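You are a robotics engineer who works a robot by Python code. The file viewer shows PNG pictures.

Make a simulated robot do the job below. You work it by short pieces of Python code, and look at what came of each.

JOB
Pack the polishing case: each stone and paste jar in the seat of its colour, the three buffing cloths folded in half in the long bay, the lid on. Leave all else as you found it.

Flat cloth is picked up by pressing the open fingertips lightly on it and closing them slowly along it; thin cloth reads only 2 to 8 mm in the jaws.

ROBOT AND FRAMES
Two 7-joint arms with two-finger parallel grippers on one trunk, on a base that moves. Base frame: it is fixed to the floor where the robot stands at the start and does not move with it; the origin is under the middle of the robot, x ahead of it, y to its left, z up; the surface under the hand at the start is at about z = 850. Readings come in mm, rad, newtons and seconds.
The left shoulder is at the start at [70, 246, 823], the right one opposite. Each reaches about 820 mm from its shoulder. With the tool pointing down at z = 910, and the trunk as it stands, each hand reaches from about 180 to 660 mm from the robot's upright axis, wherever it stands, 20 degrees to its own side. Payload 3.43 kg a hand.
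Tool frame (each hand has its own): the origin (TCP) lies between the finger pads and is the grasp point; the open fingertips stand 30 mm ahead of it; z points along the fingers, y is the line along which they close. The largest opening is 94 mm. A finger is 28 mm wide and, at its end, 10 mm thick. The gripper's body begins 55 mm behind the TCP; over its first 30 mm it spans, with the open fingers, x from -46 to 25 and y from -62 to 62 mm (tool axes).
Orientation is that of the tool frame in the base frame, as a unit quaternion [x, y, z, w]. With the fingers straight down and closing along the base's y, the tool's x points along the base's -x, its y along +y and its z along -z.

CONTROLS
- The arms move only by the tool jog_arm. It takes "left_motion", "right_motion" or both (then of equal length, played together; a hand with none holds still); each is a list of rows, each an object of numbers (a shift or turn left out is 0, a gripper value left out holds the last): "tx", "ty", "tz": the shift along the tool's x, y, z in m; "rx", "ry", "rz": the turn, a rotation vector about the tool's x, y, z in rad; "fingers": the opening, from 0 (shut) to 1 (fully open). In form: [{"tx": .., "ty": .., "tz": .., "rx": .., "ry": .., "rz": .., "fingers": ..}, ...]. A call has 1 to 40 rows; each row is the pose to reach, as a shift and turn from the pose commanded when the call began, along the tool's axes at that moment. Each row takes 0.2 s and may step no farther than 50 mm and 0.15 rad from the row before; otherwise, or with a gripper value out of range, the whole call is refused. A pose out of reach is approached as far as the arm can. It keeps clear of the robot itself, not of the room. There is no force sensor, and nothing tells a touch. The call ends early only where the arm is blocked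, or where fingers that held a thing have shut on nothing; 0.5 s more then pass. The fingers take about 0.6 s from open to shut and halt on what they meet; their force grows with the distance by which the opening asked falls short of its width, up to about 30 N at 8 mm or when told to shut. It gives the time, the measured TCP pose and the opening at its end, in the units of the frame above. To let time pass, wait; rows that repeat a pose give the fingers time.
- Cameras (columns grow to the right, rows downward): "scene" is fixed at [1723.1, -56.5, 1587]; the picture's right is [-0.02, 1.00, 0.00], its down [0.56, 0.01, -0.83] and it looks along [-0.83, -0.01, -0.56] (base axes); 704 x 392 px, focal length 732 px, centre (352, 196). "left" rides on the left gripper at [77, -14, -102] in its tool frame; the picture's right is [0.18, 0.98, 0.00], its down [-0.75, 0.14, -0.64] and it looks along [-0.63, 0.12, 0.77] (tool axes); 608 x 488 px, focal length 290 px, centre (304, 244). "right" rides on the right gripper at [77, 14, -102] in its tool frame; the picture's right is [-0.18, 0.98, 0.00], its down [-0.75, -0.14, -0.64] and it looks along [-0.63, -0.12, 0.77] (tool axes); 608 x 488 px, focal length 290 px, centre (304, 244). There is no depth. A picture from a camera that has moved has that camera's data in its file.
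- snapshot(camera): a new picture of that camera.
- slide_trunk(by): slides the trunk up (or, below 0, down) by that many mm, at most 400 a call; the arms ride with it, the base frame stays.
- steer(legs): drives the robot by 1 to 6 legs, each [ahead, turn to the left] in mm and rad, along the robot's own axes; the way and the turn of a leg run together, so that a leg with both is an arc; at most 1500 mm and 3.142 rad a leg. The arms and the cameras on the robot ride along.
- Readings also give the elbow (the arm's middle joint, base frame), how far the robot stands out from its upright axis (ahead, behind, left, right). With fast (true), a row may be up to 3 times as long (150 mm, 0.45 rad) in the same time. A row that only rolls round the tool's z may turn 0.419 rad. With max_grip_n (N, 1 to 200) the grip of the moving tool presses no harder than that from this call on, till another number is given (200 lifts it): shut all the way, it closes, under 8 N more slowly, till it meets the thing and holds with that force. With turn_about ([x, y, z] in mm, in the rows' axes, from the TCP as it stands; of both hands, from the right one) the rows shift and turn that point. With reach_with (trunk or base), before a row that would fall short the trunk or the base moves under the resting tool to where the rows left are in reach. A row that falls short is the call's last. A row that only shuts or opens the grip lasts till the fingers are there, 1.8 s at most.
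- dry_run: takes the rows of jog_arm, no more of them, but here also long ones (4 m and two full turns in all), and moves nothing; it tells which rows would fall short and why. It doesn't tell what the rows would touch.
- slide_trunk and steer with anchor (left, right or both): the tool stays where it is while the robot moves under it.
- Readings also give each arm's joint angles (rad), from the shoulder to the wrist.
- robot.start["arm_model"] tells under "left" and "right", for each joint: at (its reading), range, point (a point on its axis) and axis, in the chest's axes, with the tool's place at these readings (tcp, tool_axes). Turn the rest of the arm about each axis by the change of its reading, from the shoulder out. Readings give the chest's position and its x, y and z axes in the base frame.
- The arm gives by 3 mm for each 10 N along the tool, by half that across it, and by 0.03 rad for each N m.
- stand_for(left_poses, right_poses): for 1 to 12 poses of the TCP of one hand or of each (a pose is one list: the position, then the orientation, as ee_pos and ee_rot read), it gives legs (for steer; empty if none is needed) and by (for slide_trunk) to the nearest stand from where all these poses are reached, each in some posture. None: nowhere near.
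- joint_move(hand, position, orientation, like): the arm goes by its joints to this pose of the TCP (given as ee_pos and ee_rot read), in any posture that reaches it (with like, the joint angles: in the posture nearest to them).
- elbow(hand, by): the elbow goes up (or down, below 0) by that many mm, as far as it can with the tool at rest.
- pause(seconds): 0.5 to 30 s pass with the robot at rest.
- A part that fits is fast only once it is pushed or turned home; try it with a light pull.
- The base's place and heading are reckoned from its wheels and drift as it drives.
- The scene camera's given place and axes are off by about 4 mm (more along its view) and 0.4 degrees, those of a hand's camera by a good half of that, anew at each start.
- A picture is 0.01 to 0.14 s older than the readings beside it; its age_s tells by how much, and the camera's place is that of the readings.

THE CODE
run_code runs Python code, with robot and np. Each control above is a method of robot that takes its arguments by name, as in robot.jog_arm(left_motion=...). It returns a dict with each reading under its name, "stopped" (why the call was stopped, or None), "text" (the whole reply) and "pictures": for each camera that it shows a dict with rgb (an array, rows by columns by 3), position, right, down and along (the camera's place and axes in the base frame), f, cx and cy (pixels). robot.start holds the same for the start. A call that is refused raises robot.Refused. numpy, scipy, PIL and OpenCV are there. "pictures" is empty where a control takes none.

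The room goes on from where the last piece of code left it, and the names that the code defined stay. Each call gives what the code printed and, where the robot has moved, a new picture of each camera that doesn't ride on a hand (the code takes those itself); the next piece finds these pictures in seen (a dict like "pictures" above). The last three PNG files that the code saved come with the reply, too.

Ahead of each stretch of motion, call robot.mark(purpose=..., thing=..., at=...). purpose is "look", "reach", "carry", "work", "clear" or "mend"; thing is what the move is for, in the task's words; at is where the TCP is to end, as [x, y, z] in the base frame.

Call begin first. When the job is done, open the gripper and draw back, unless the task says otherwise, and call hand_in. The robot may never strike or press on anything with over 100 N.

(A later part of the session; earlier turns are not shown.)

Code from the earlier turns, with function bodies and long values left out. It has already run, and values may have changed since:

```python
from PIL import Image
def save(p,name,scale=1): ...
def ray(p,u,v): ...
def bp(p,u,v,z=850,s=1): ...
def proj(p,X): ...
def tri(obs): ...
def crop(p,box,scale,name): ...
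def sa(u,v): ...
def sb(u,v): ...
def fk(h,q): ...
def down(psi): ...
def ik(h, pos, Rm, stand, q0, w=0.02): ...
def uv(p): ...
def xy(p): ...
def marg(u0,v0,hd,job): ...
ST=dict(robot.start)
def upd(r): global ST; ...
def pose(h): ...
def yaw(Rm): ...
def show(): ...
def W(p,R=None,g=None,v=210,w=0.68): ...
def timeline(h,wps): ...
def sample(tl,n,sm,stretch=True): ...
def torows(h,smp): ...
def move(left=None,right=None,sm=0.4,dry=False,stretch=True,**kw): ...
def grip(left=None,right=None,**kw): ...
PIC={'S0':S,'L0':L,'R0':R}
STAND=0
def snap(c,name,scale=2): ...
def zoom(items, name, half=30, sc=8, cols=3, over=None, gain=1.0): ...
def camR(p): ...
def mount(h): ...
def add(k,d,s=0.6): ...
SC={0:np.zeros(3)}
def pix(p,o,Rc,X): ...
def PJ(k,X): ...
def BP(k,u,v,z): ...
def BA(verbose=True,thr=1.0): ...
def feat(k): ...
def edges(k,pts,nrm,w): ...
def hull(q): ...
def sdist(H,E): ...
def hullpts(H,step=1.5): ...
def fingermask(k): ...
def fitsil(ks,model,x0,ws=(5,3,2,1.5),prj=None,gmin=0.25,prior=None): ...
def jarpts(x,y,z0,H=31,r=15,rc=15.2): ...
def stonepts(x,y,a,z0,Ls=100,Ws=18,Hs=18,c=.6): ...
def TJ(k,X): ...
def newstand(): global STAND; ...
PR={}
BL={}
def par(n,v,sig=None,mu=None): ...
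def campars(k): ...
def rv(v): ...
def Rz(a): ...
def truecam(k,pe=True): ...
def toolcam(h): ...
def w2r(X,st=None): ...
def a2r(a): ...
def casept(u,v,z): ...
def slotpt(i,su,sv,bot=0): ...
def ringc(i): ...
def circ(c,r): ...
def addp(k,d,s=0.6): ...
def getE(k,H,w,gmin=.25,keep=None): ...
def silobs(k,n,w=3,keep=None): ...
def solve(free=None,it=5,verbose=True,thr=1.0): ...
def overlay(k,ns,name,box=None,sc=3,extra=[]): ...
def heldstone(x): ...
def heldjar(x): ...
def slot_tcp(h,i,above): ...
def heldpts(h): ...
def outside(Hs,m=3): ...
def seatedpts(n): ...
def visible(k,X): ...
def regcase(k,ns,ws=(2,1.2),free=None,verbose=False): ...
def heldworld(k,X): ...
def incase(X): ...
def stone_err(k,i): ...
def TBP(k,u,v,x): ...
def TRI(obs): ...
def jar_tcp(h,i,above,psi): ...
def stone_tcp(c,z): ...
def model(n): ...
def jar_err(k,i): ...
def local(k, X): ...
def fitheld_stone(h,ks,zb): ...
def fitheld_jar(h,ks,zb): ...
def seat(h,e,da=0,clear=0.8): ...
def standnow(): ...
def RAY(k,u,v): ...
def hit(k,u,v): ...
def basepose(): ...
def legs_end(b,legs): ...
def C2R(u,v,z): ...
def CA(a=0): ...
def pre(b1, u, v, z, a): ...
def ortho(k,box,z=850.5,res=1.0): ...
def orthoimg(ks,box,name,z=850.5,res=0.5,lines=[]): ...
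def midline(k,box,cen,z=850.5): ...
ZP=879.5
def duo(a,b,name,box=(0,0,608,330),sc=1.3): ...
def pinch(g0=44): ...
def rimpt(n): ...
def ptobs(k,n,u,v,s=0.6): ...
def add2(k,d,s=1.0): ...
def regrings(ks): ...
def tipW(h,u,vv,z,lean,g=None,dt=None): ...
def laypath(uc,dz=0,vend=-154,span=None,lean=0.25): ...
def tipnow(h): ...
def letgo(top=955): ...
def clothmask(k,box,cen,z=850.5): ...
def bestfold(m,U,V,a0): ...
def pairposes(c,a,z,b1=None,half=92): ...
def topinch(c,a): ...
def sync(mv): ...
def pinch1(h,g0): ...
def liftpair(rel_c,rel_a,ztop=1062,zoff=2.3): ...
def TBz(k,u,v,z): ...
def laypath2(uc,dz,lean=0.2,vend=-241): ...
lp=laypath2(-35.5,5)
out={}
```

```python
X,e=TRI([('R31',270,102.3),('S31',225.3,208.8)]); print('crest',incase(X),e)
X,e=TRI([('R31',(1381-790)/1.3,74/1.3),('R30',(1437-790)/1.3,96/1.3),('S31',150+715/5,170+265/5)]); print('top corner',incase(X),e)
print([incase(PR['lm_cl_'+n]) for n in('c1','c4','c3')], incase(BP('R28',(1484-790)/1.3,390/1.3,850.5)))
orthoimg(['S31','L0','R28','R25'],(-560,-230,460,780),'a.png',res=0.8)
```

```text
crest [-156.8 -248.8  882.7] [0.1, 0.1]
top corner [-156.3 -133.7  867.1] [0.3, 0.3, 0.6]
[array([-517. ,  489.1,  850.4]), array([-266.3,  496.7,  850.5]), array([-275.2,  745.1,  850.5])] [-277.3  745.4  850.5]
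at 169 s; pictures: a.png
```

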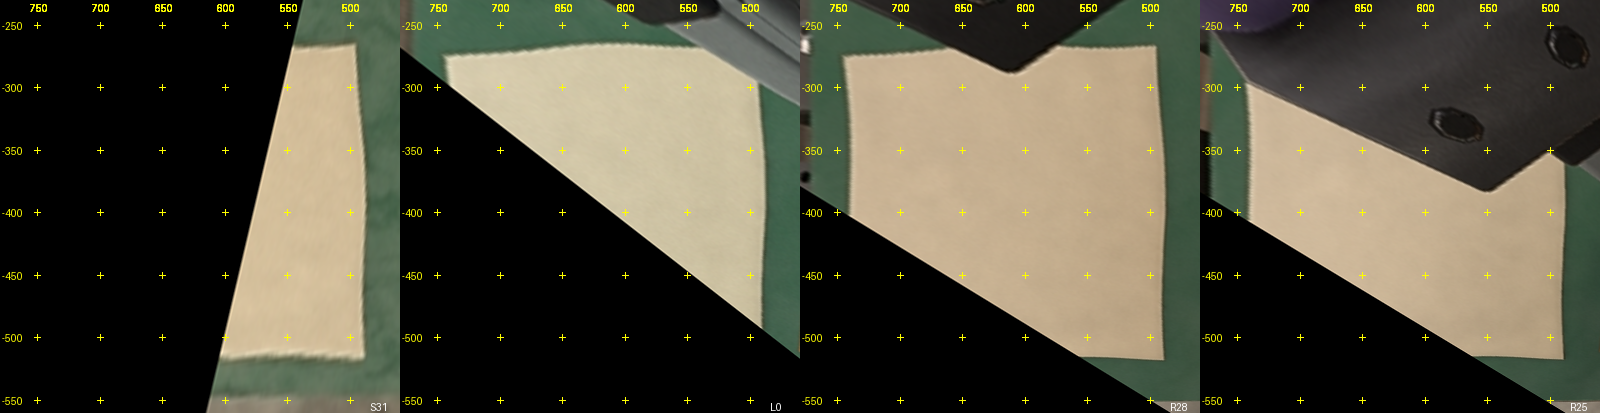

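```python
robot.mark(purpose='work',thing='orange buffing cloth',at=[float(a) for a in casept(-142,-258,902)])
h='right'
w=[tipW(h,-141,-221,897,0,0,dt=0.8),tipW(h,-142,-225,872.5,0,0,dt=0.5),tipW(h,-142,-258,871.5,0,0,dt=0.9),tipW(h,-142,-258,871.5,0,0,dt=0.2),tipW(h,-140,-255,908,0,0,dt=0.5),tipW(h,-125,-236,945,0,54,dt=0.6)]
move(right=w,dry=True); move(right=w); show()
snap('right','R32',0);snap('scene','S32',0)
zoom([('R32',280,105),('S32',232,222)],'a.png',half=40,sc=9,cols=2); orthoimg(['R32','S32'],(-195,125,-295,-95),'b.png',z=867,res=0.4)
```

```text
DRY 20 every row is in reach
left [ 927.5 -290.9  975.3] yaw 2.999 z-axis [-0.002, 0.002, -1.0] open 53.5 elbow [822.0, 26.0, 1193.0] q [1.494, 0.508, 1.553, 1.105, -1.042, -1.806, -1.382]
right [ 749.2 -264.4  975.3] yaw -0.144 z-axis [0.006, -0.004, -1.0] open 54.2 elbow [453.0, -410.0, 1235.0] q [1.67, -0.028, 1.311, 1.292, -0.93, -1.604, 1.175]
base [329.5, -11.9, -0.734] chest [329.9, -14.2, 1213.5] t 173.2 out [710.0, 270.0, 430.0, 310.0]
at 173 s; pictures: scene, a.png, b.png
```

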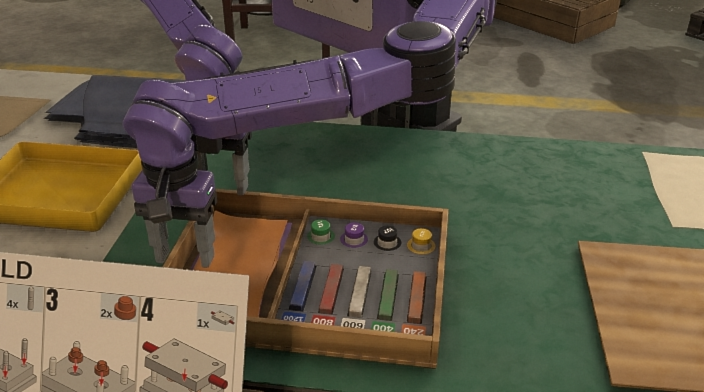

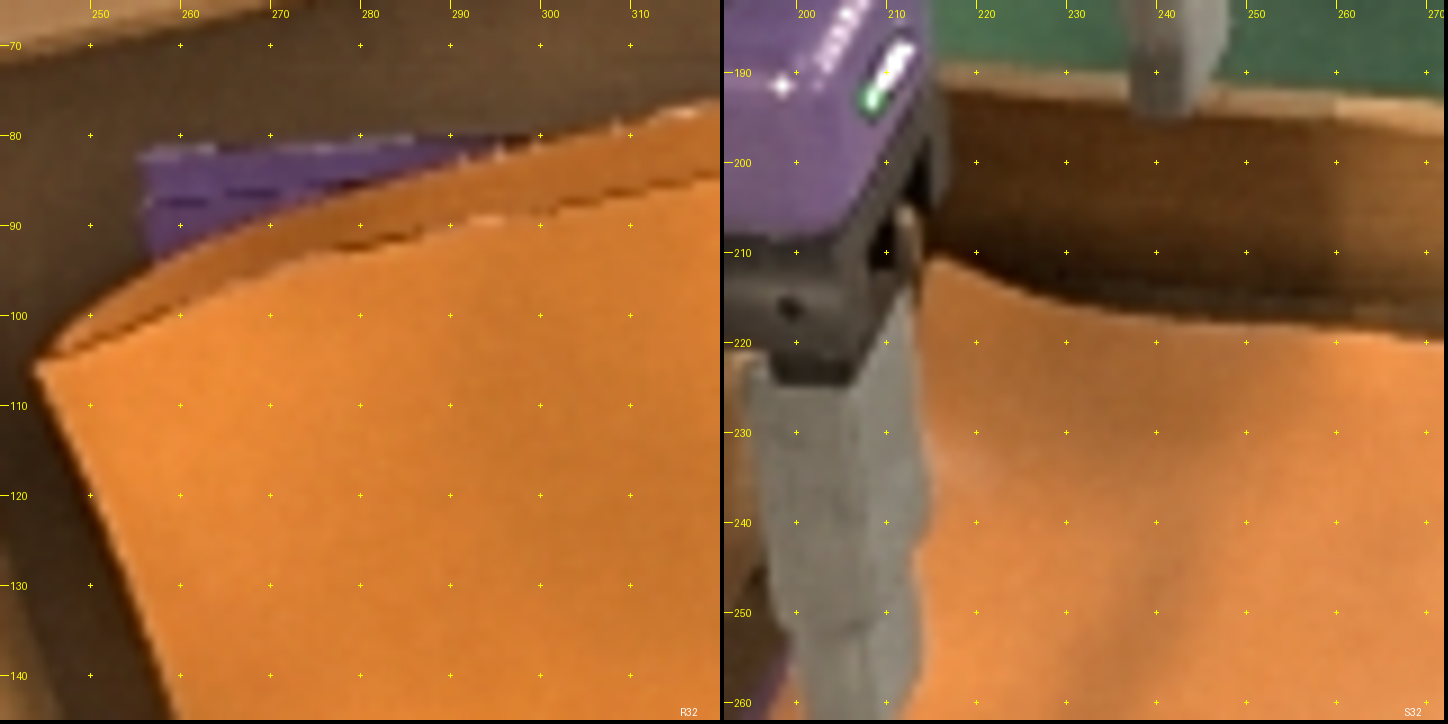

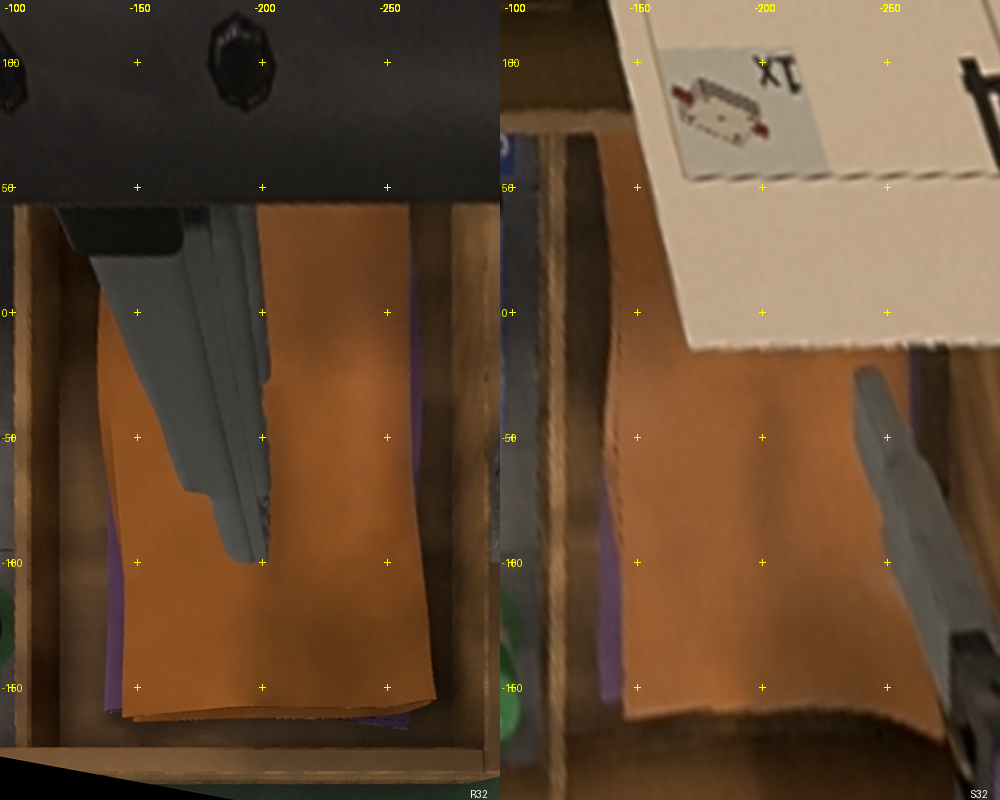

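```python
ims=[Image.fromarray(PIC[k]['rgb']).crop(b).resize(((b[2]-b[0])*4,(b[3]-b[1])*4),Image.BICUBIC) for k,b in [('L0',(478,260,608,488)),('R28',(478,260,608,488)),('R25',(478,260,608,488))]]
Image.fromarray(np.concatenate([np.asarray(i) for i in ims],1)).save('a.png')
save(PIC['R26'],'b.png',2); save(PIC['R27'],'c.png',1)
```

```text
at 173 s; pictures: a.png, b.png, c.png
```

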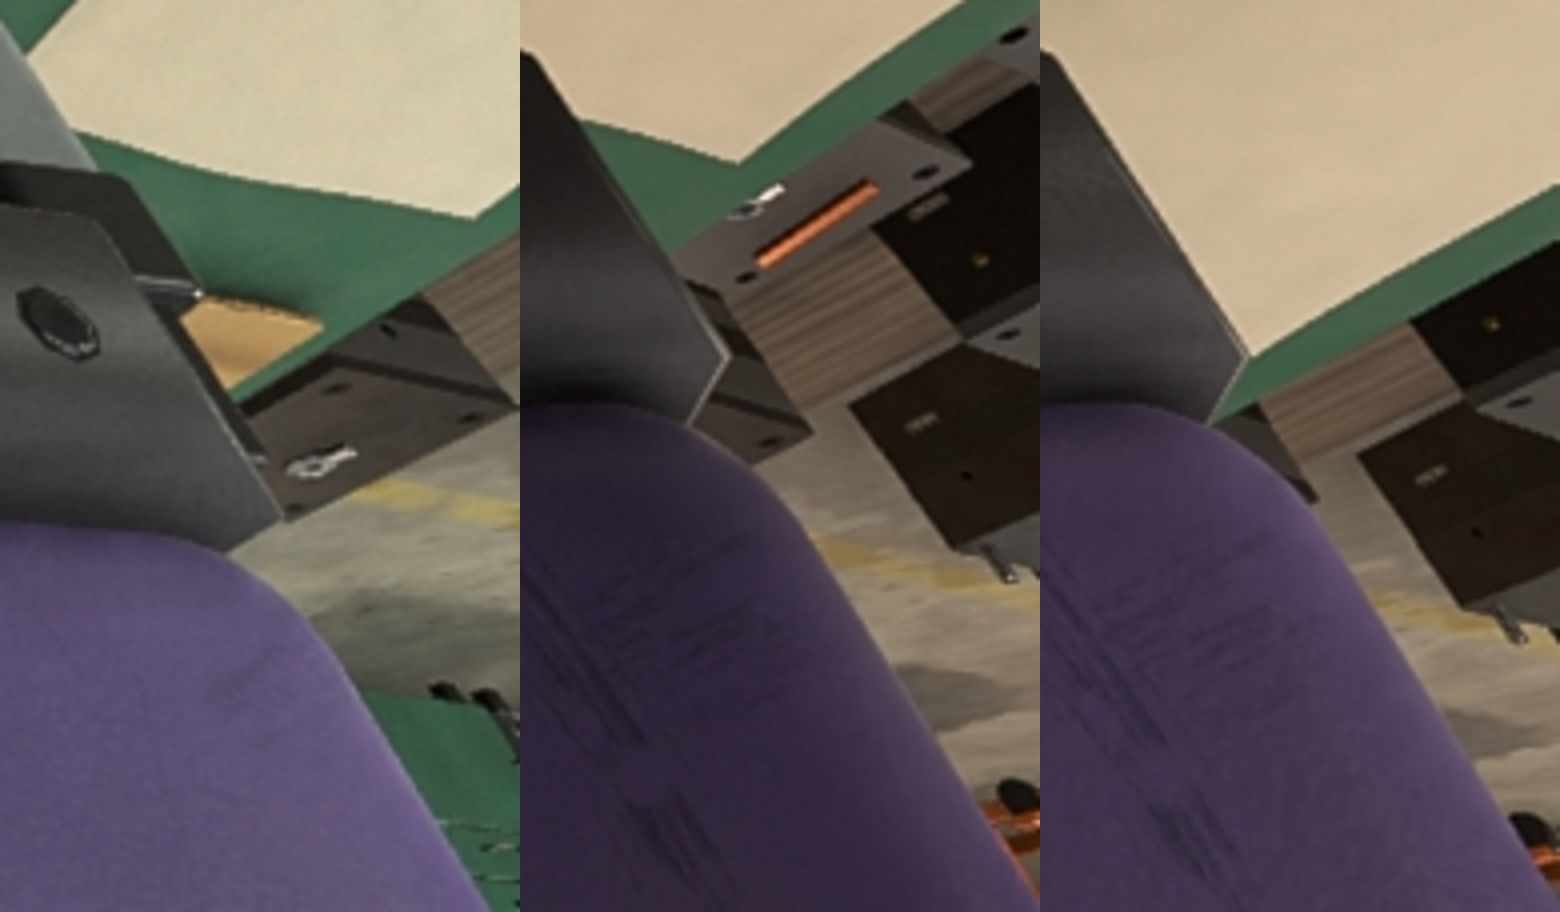

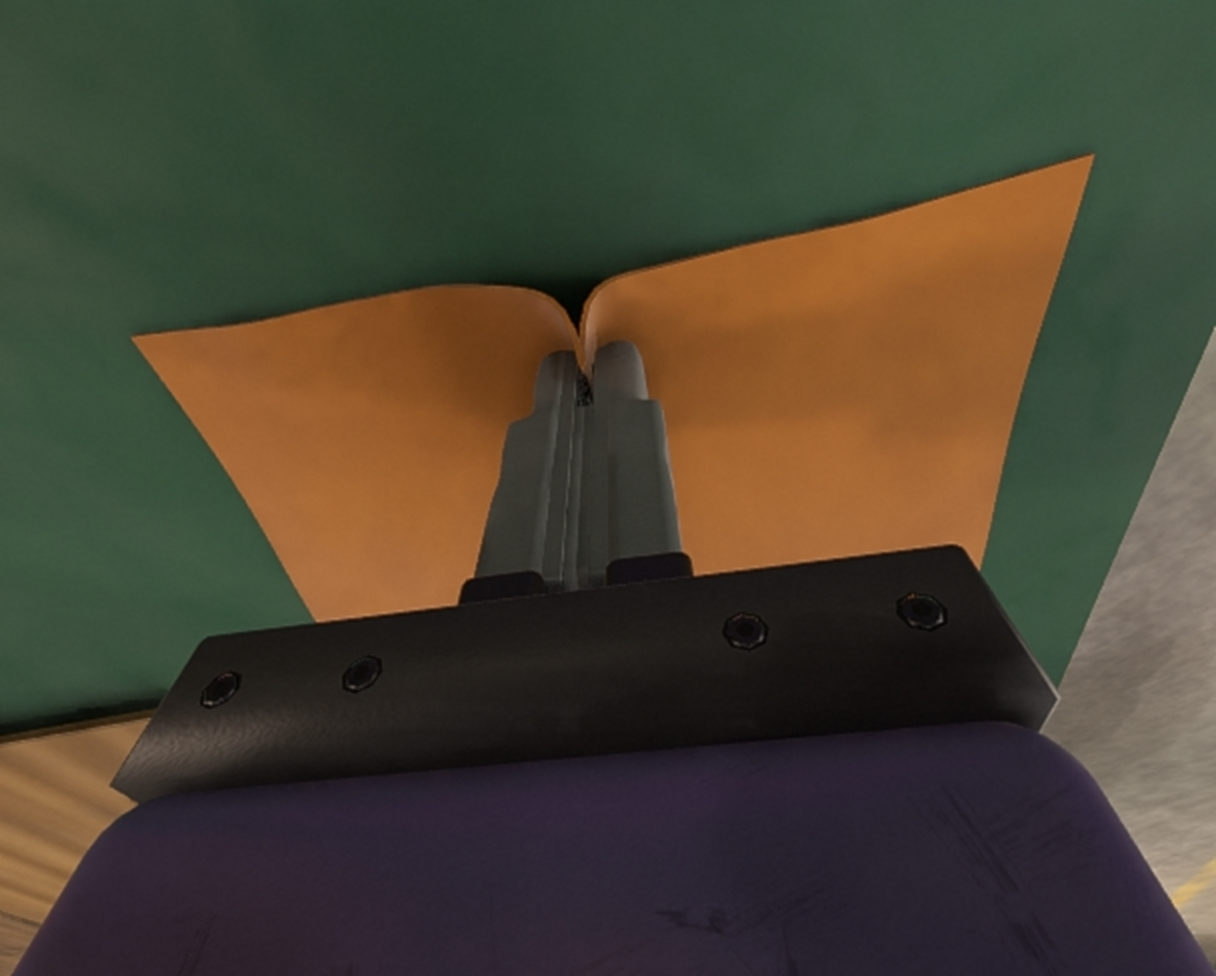

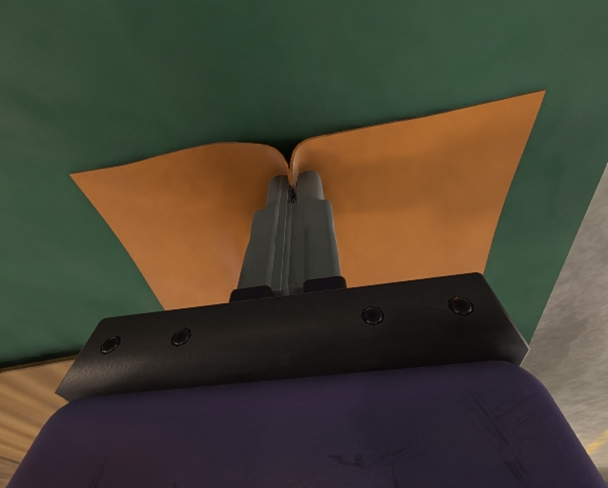

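```python
for a,b in [((560.5,361.3),(557.3,373.7)),((586.3,397),(583.7,411.5)),((478+(980-520)/4,260+260/4),(478+(1492-1040)/4,260+324/4)),((478+(1010-520)/4,260+333/4),(478+(1519-1040)/4,260+403/4))]:
    X,e=TRI([('R28',*a),('R25',*b)]); print(incase(X),e)
X,e=TRI([('R28',478+(815-520)/4,260+433/4),('L0',478+516/4,260+410/4),('R25',478+(1318-1040)/4,260+500/4)]); print(incase(X),e)
print('lid far-left near corner',incase(BP('L0',478+323/4,260+324/4,861)))
b0=basepose()
for legs in ([[-560,-0.95],[0,1.65]],[[-330,-0.85],[-250,0],[0,1.55]],[[-540,-0.95],[0,1.7]],[[-250,-0.6],[-300,0],[0,1.4]]):
    b1=legs_end(b0,legs); rel=Rz(-b1[2])@np.array([-394-b1[0],617-b1[1],0]); print(legs,b1.round(2).tolist(),rel)
```

```text
[ 641.  2923.7   34.1] [0.7, 0.7]
[ 660.8 2973.   282.9] [0.6, 0.6]
[ 137.7 2354.3  185.2] [0.4, 0.4]
[ 154.6 2292.7  307.6] [1.0, 1.0]
[ 438.7 2265.5  320.7] [3.6, 4.8, 1.5]
lid far-left near corner [-202.2  731.1  861. ]
[[-560, -0.95], [0, 1.65]] [-839.78, 423.73, 0.11] [464.6 142.2   0. ]
[[-330, -0.85], [-250, 0], [0, 1.55]] [-780.18, 472.02, 0.11] [400.  100.9   0. ]
[[-540, -0.95], [0, 1.7]] [-830.41, 406.9, 0.16] [464.6 136.9   0. ]
[[-250, -0.6], [-300, 0], [0, 1.4]] [-845.04, 421.93, 0.21] [482.   95.7   0. ]
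at 173 s; pictures: none, as the robot has not moved
```

```python
robot.mark(purpose='reach',thing='cream buffing cloth',at=[float(a) for a in casept(-397,709,880)])
r=upd(robot.steer(legs=[[-560,-0.95],[0,1.65]])); show(); newstand(); par('sc_%d'%STAND,SC[STAND],[40,40,.06])
snap('left','L44');snap('right','R33');snap('scene','S33',0)
print(basepose().round(3).tolist())
for k in('L44','R33'): print(k,{n:(PJ(k,PR['lm_'+n])*2).round().tolist() for n in('cl_c1','cl_c3','cl_c4','lid1','lid4')})
```

```text
left [778.6 657.9 975.3] yaw -2.578 z-axis [-0.002, 0.001, -1.0] open 53.5 elbow [492.0, 831.0, 1193.0] q [1.497, 0.508, 1.548, 1.107, -1.038, -1.803, -1.382]
right [626.5 563.2 975.1] yaw 0.561 z-axis [0.004, 0.001, -1.0] open 54.2 elbow [495.0, 262.0, 1235.0] q [1.672, -0.035, 1.307, 1.283, -0.922, -1.606, 1.169]
base [138.8, 480.6, -0.03] chest [144.6, 480.2, 1213.5] t 180.6 out [710.0, 270.0, 430.0, 310.0]
[-837.923, 412.101, 0.116]
L44 {'cl_c1': [471.0, 710.0], 'cl_c3': [400.0, 199.0], 'cl_c4': [764.0, 560.0], 'lid1': [1008.0, 657.0], 'lid4': [1757.0, 384.0]}
R33 {'cl_c1': [642.0, -590.0], 'cl_c3': [795.0, 566.0], 'cl_c4': [355.0, 388.0], 'lid1': [-109.0, 375.0], 'lid4': [-8.0, 709.0]}
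at 181 s; pictures: scene, L44.png, R33.png
```

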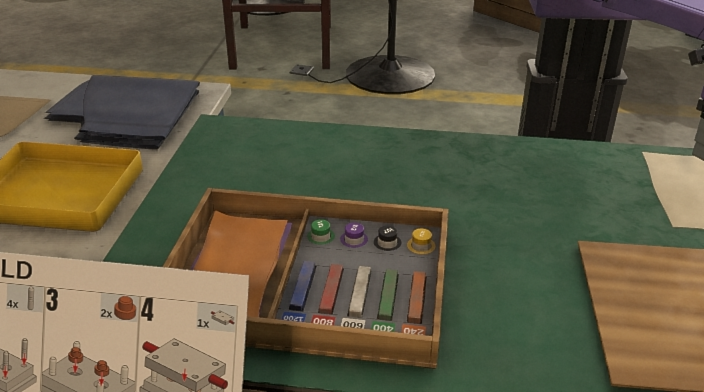

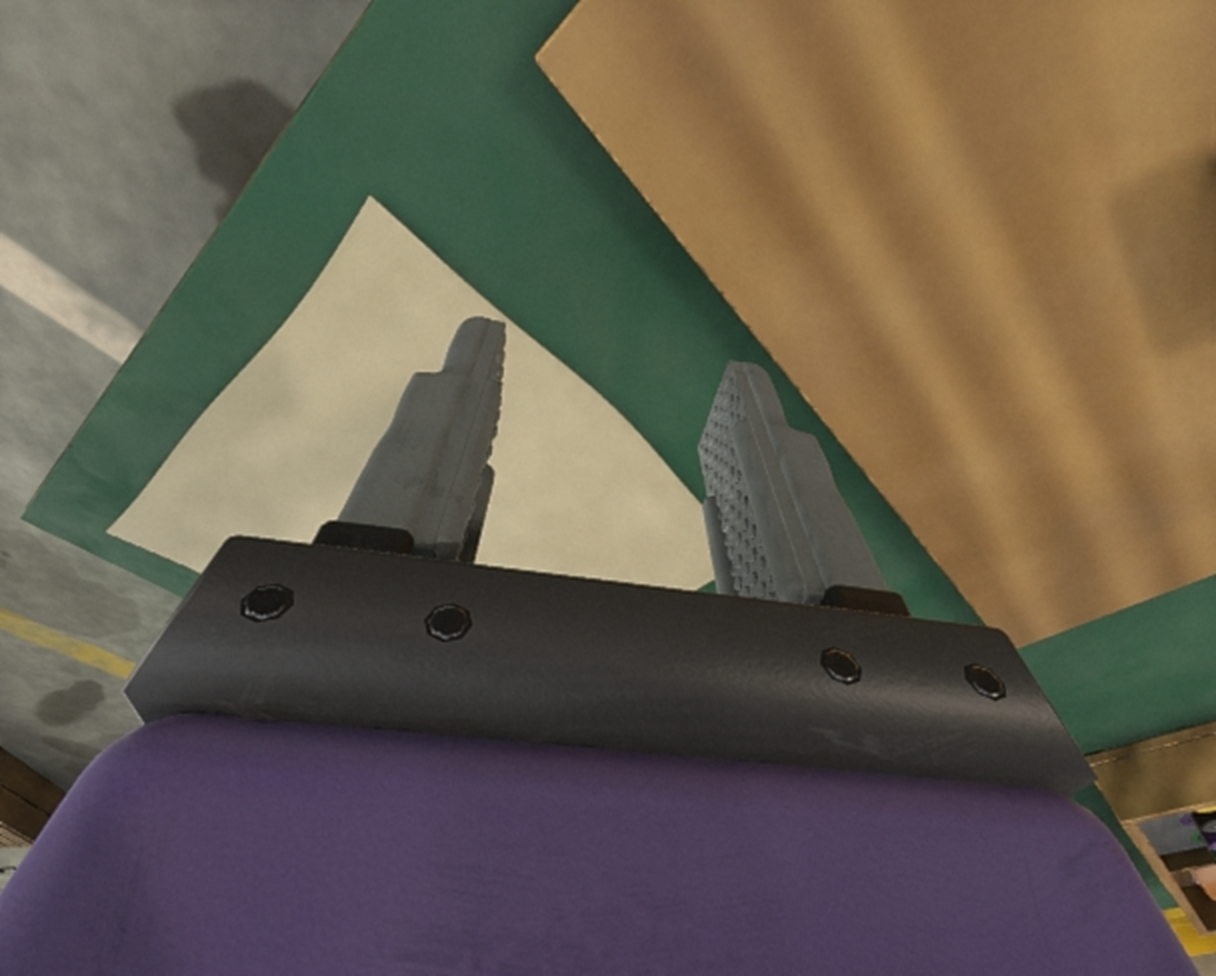

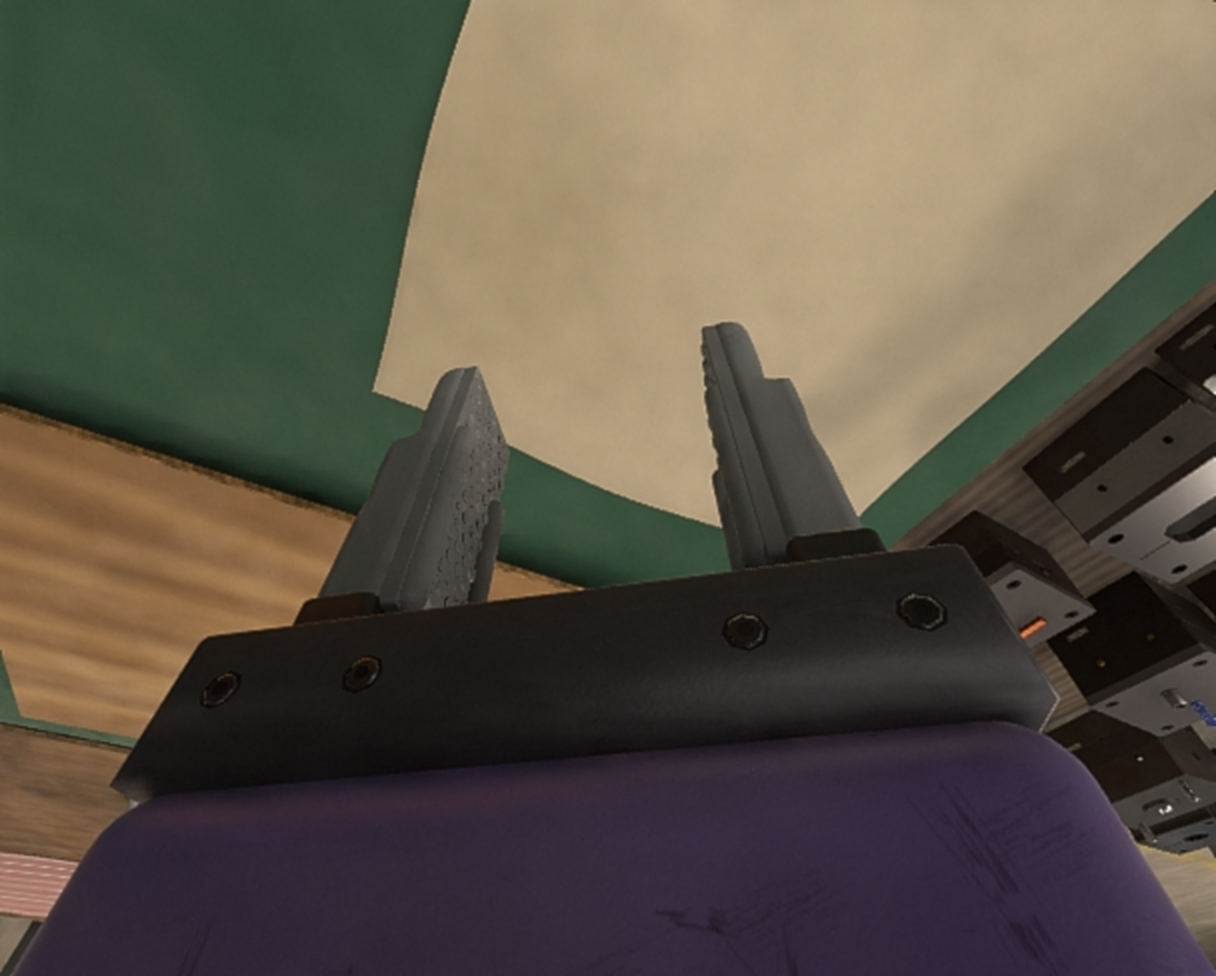

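```python
addp('L0',{'lid2':(478+323/4,260+324/4)},1.5)
addp('R28',{'cl_c3':(478+(740-520)/4,260+163/4),'cl_c4':((1323-790)/1.3,338/1.3),'cl_c1':((1527-790)/1.3,109/1.3)},1.0)
add2('L44',{'cl_c3':(370,195),'cl_c2':(107,532),'lid2':(536,57)},0.8); add2('R33',{'cl_c4':(372,391),'lid4':(20,715)},0.8)
BL['z','lid2']=(lambda:(PR['lm_lid2'][2:]-PR['lm_lid1'][2:])/.5,['lm_lid2','lm_lid1'],1)
solve(free=['sc_7','lm_cl_c2','lm_lid2'],it=4,verbose=False); solve(it=2,verbose=['sc_7'])
Cc=np.array([incase(PR['lm_cl_c%d'%i])[:2] for i in(1,2,3,4)]); print(basepose().round(3).tolist(),Cc,[incase(PR['lm_lid%d'%i]) for i in(1,2,4)])
m1=(Cc[0]+Cc[3])/2; m2=(Cc[1]+Cc[2])/2; co=(m1+m2)/2; ao=np.arctan2(*(m2-m1)[::-1]); print(co,ao)
d=np.array([np.cos(ao),np.sin(ao)])
orthoimg(['L44','R33','R28'],(-550,-245,465,770),'a.png',res=0.6,lines=[[co-130*d,co+130*d]])
```

```text
cost 436.1
sc_7 [-0.7545, 0.6157, -0.0147] sd [1.3, 3.2, 0.0039]
big [(('L33', 'J1'), 1.1), (('L33', 'J0'), 1.1), (('R22', 'J0'), 1.3), (('R22', 'J2'), 1.3), (('R22', 'J3'), 1.1)]
[-837.63, 417.553, 0.093] [[-517.1  489.1]
 [-525.7  737.5]
 [-274.9  745.3]
 [-266.2  496.2]] [array([-185.6,  330.8,  861.2]), array([-200.4,  735.1,  861.1]), array([115.4, 342.1, 861. ])]
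[-396.  617.] 1.605513683362537
at 181 s; pictures: a.png
```

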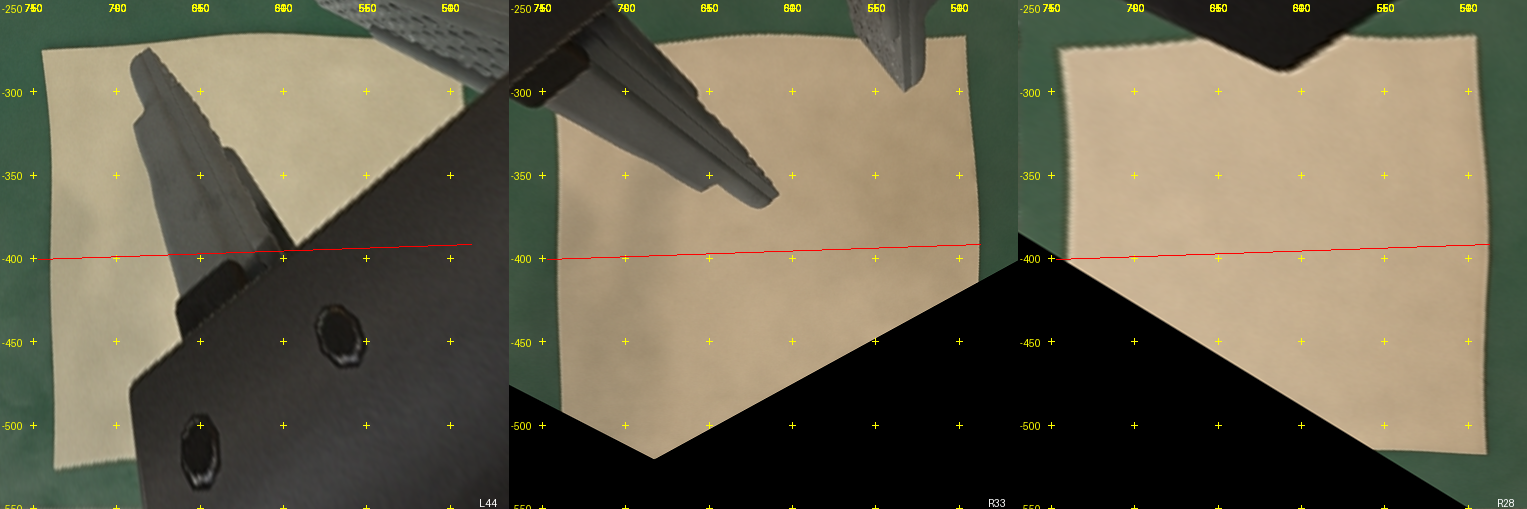

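```python
co=np.array([-395.2,614.5])
pp=pairposes(co,ao,ZP); mv=sync({h:[W(pp[h][0]+[0,0,35],pp[h][1],54,v=170),W(pp[h][0]+[0,0,12],pp[h][1],54,v=80),W(*pp[h],54,v=30)] for h in pp})
r=move(**mv,dry=True); assert 'every row' in r['text']
import io,contextlib
with contextlib.redirect_stdout(io.StringIO()): move(**mv)
show()
zs=[pose(h)[0][2] for h in('left','right')]; assert all(880.6<z<883 for z in zs),zs
robot.mark(purpose='work',thing='cream buffing cloth',at=[float(a) for a in pose('left')[0]])
t0=ST['time_s']; pinch(54); print(ST['left_opening'],ST['right_opening'],ST['time_s']-t0)
snap('left','L45',0);snap('right','R34',0)
duo('L45','R34','a.png')
orthoimg(['L45','R34'],(-550,-245,465,770),'b.png',res=0.6,lines=[[co-130*d,co+130*d]])
```

```text
DRY 13 every row is in reach
left [610.  712.8 881.8] yaw -1.660 z-axis [0.002, 0.004, -1.0] open 53.5 elbow [402.0, 951.0, 1183.0] q [1.438, 1.023, 1.316, 1.897, -1.335, -1.484, -0.283]
right [593.8 530.1 881.9] yaw 1.485 z-axis [0.001, -0.001, -1.0] open 54.2 elbow [494.0, 224.0, 1167.0] q [1.436, 0.094, 1.316, 1.44, -1.225, -1.536, 0.312]
base [138.8, 480.6, -0.03] chest [143.8, 480.2, 1213.6] t 183.3 out [510.0, 270.0, 550.0, 310.0]
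2.3 2.3 3.6999999999999886
at 187 s; pictures: scene, a.png, b.png
```

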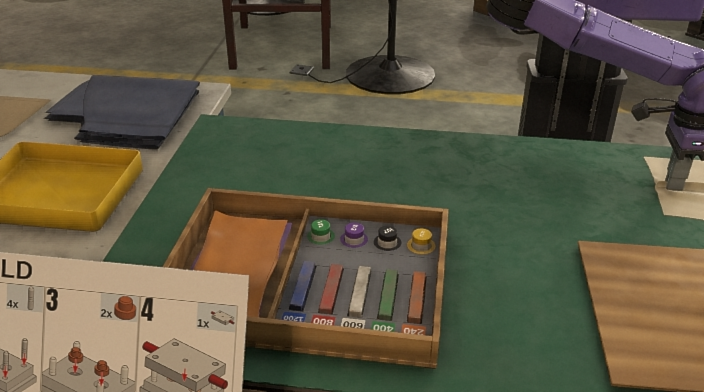

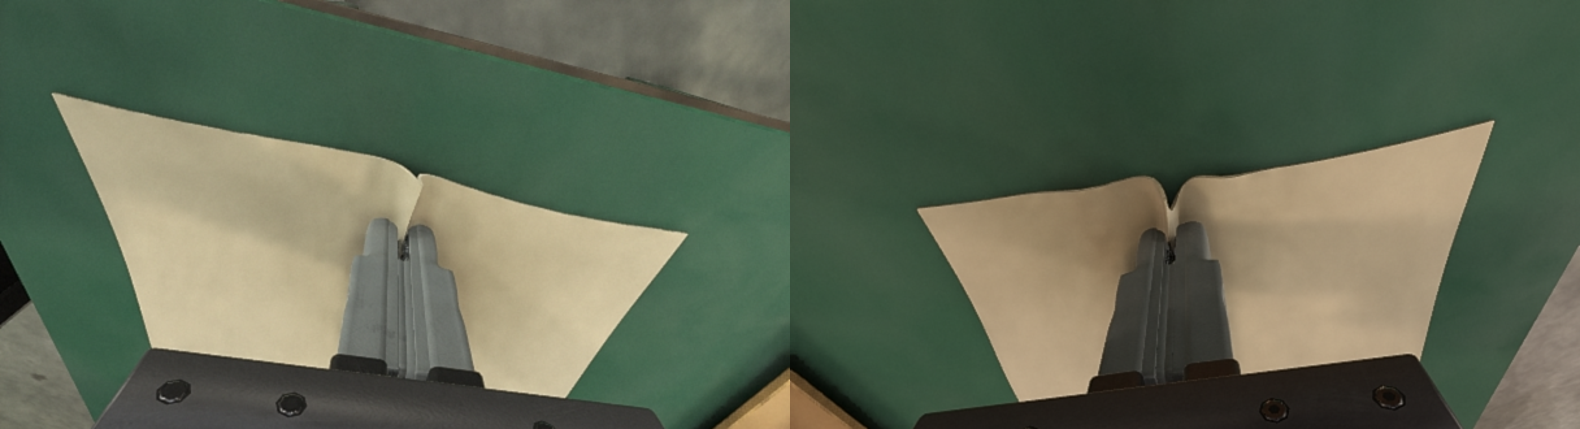

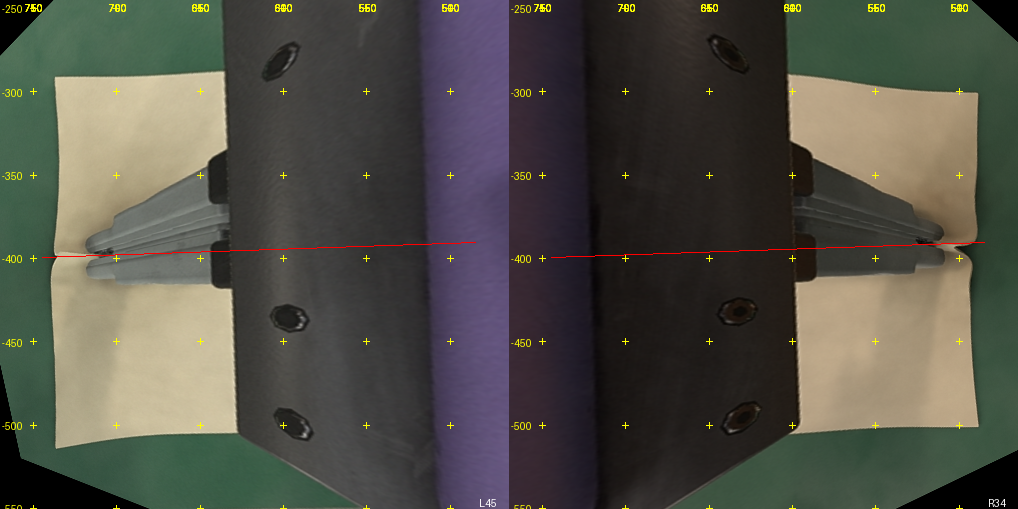

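```python
snap('scene','S34',0)
zoom([('R34',285,165),('L45',315,160)],'a.png',half=60,sc=6,cols=2); crop(PIC['S34'],(624,140,704,230),10,'b.png')
```

```text
at 187 s; pictures: a.png, b.png
```

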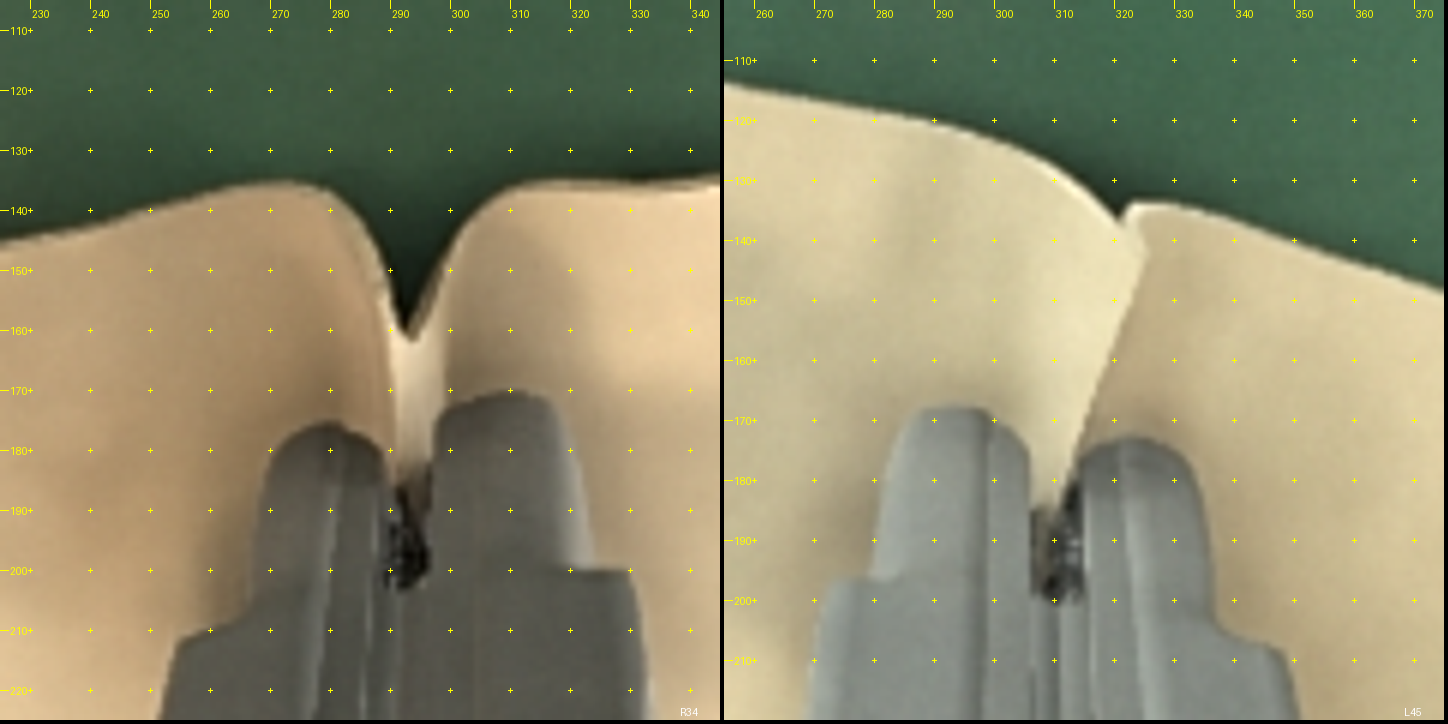

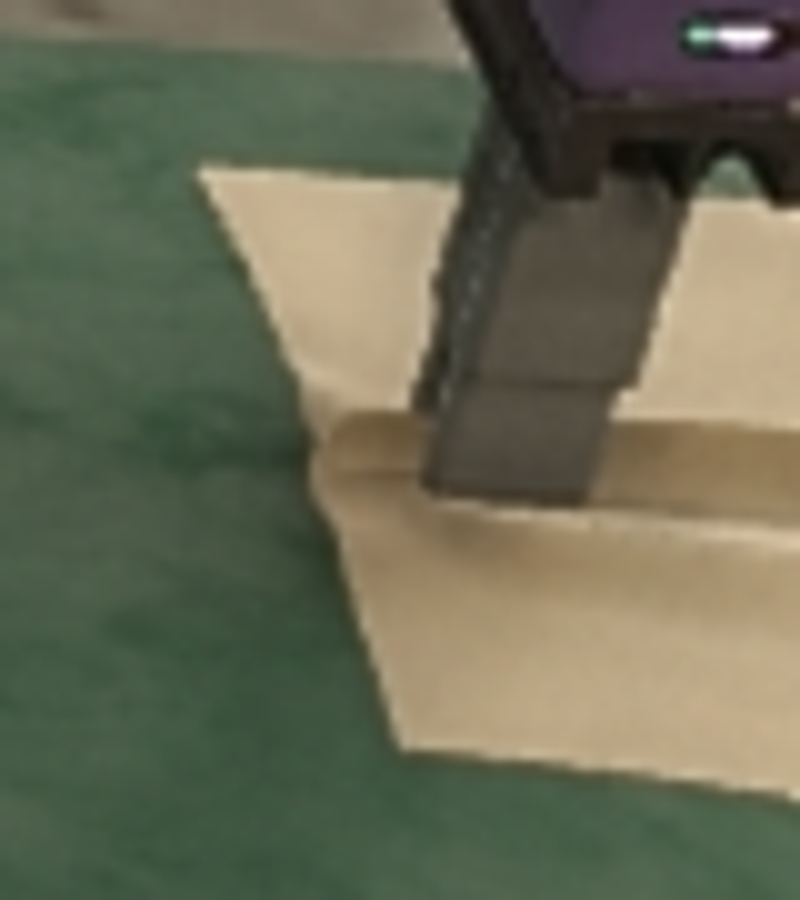

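```python
mv=liftpair((560,130),0.55); r=move(**mv,dry=True); assert 'every row' in r['text']
robot.mark(purpose='work',thing='cream buffing cloth',at=[float(a) for a in mv['left'][-1]['p']])
with contextlib.redirect_stdout(io.StringIO()): move(**mv)
show()
snap('left','L46',2);snap('right','R35',2);snap('scene','S35',0)
```

```text
DRY 15 every row is in reach
left [ 781.8  640.6 1062.3] yaw -2.618 z-axis [0.002, -0.001, -1.0] open 2.3 elbow [497.0, 818.0, 1230.0] q [1.623, 0.463, 1.599, 1.079, -0.892, -2.002, -1.307]
right [ 623.9  548.2 1062. ] yaw 0.524 z-axis [0.001, -0.002, -1.0] open 2.3 elbow [486.0, 245.0, 1295.0] q [1.88, 0.023, 1.318, 1.351, -0.7, -1.693, 1.22]
base [138.8, 480.6, -0.03] chest [144.4, 480.5, 1214.4] t 190.6 out [720.0, 270.0, 420.0, 310.0]
at 191 s; pictures: scene, L46.png, R35.png
```

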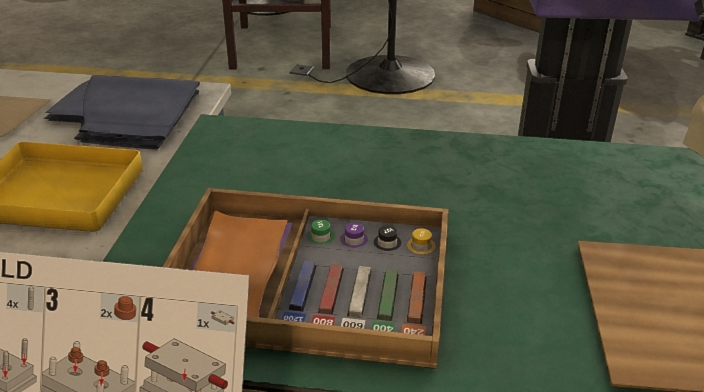

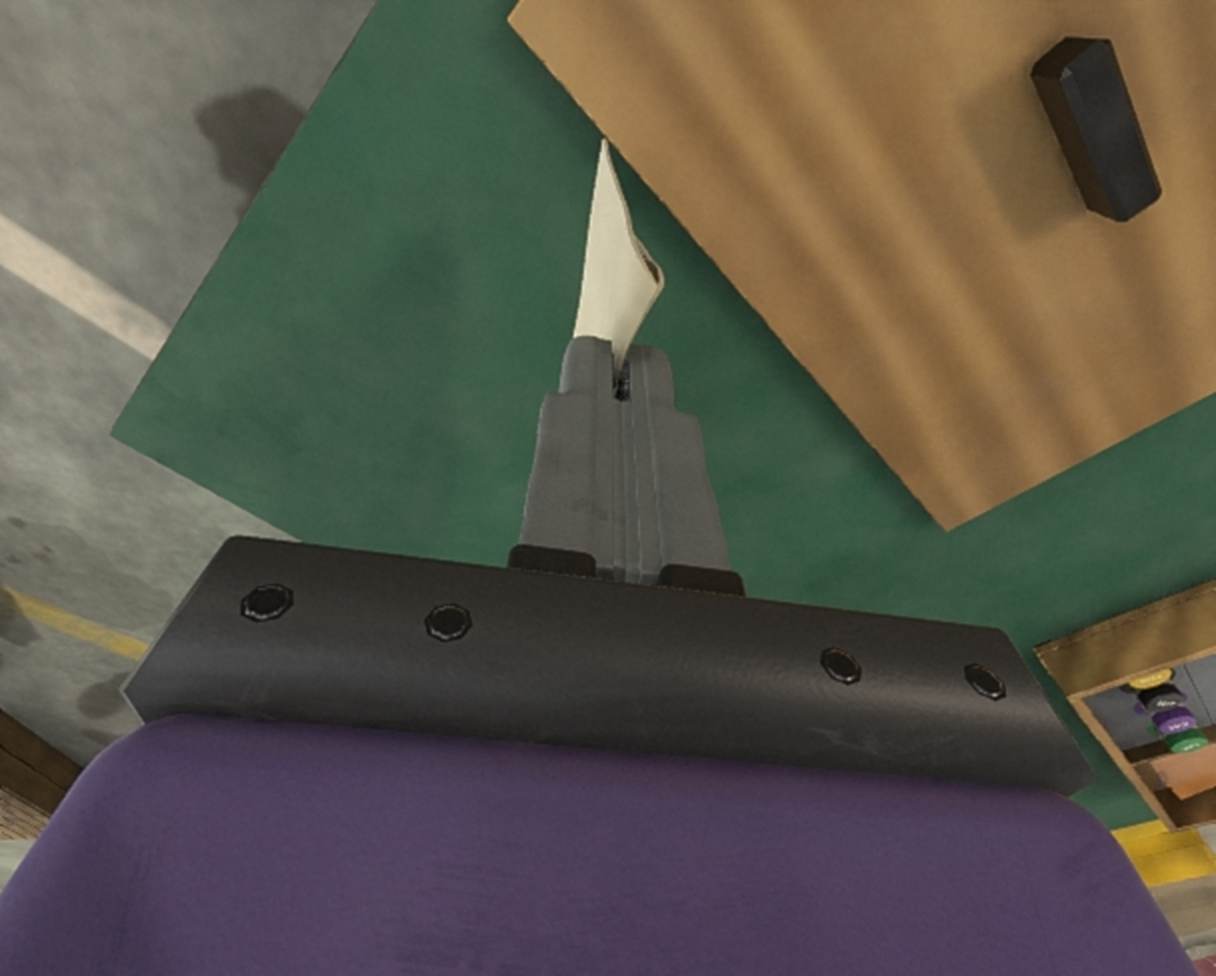

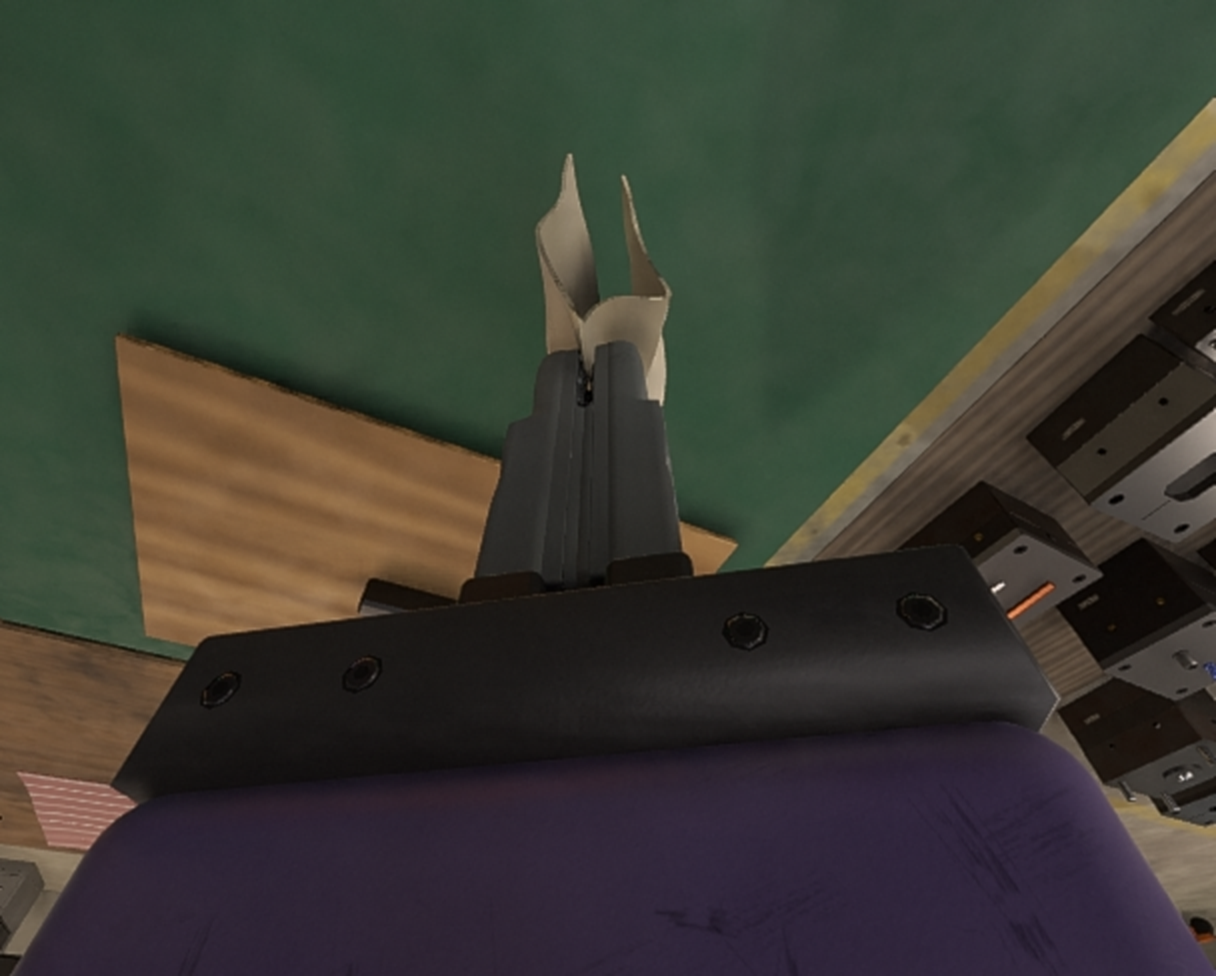

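```python
add2('L46',{'lid1':(948,532),'lid2':(506,18)},0.8); add2('R35',{'lid1':(116,336),'lid4':(145,636),'lid2':(738,543)},0.8); solve(it=2,verbose=False)
b0=basepose(); legs=[[0,float(-1.59-b0[2])],[557,1.04]]; print(legs_end(b0,legs).round(3).tolist())
robot.mark(purpose='carry',thing='cream buffing cloth',at=[float(a) for a in casept(56,-146,908)])
r=upd(robot.steer(legs=legs)); show(); newstand(); par('sc_%d'%STAND,SC[STAND],[40,40,.06])
snap('left','L47');snap('right','R36');snap('scene','S36',0)
print(basepose().round(3).tolist())
for k in('L47','R36'): print(k,{n:(PJ(k,rimpt(n))*2).round().tolist() for n in('Kn-','Kn+','Kf-','Kf+')})
```

```text
[-582.723, -47.513, -0.55]
left [ 930.6 -255.4 1062.4] yaw 3.040 z-axis [-0.0, -0.004, -1.0] open 2.3 elbow [804.0, 55.0, 1230.0] q [1.627, 0.463, 1.592, 1.075, -0.887, -2.0, -1.311]
right [ 748.6 -238.1 1061.8] yaw -0.102 z-axis [-0.006, 0.0, -1.0] open 2.3 elbow [459.0, -401.0, 1296.0] q [1.88, 0.019, 1.314, 1.344, -0.691, -1.693, 1.211]
base [319.0, -10.5, -0.659] chest [320.2, -11.3, 1214.4] t 199.6 out [720.0, 270.0, 420.0, 310.0]
[-599.914, -46.298, -0.538]
L47 {'Kn-': [644.0, 589.0], 'Kn+': [-17.0, 504.0], 'Kf-': [843.0, 51.0], 'Kf+': [-553.0, -324.0]}
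R36 {'Kn-': [420.0, 160.0], 'Kn+': [1603.0, -73.0], 'Kf-': [574.0, 623.0], 'Kf+': [1180.0, 559.0]}
at 201 s; pictures: scene, L47.png, R36.png
```

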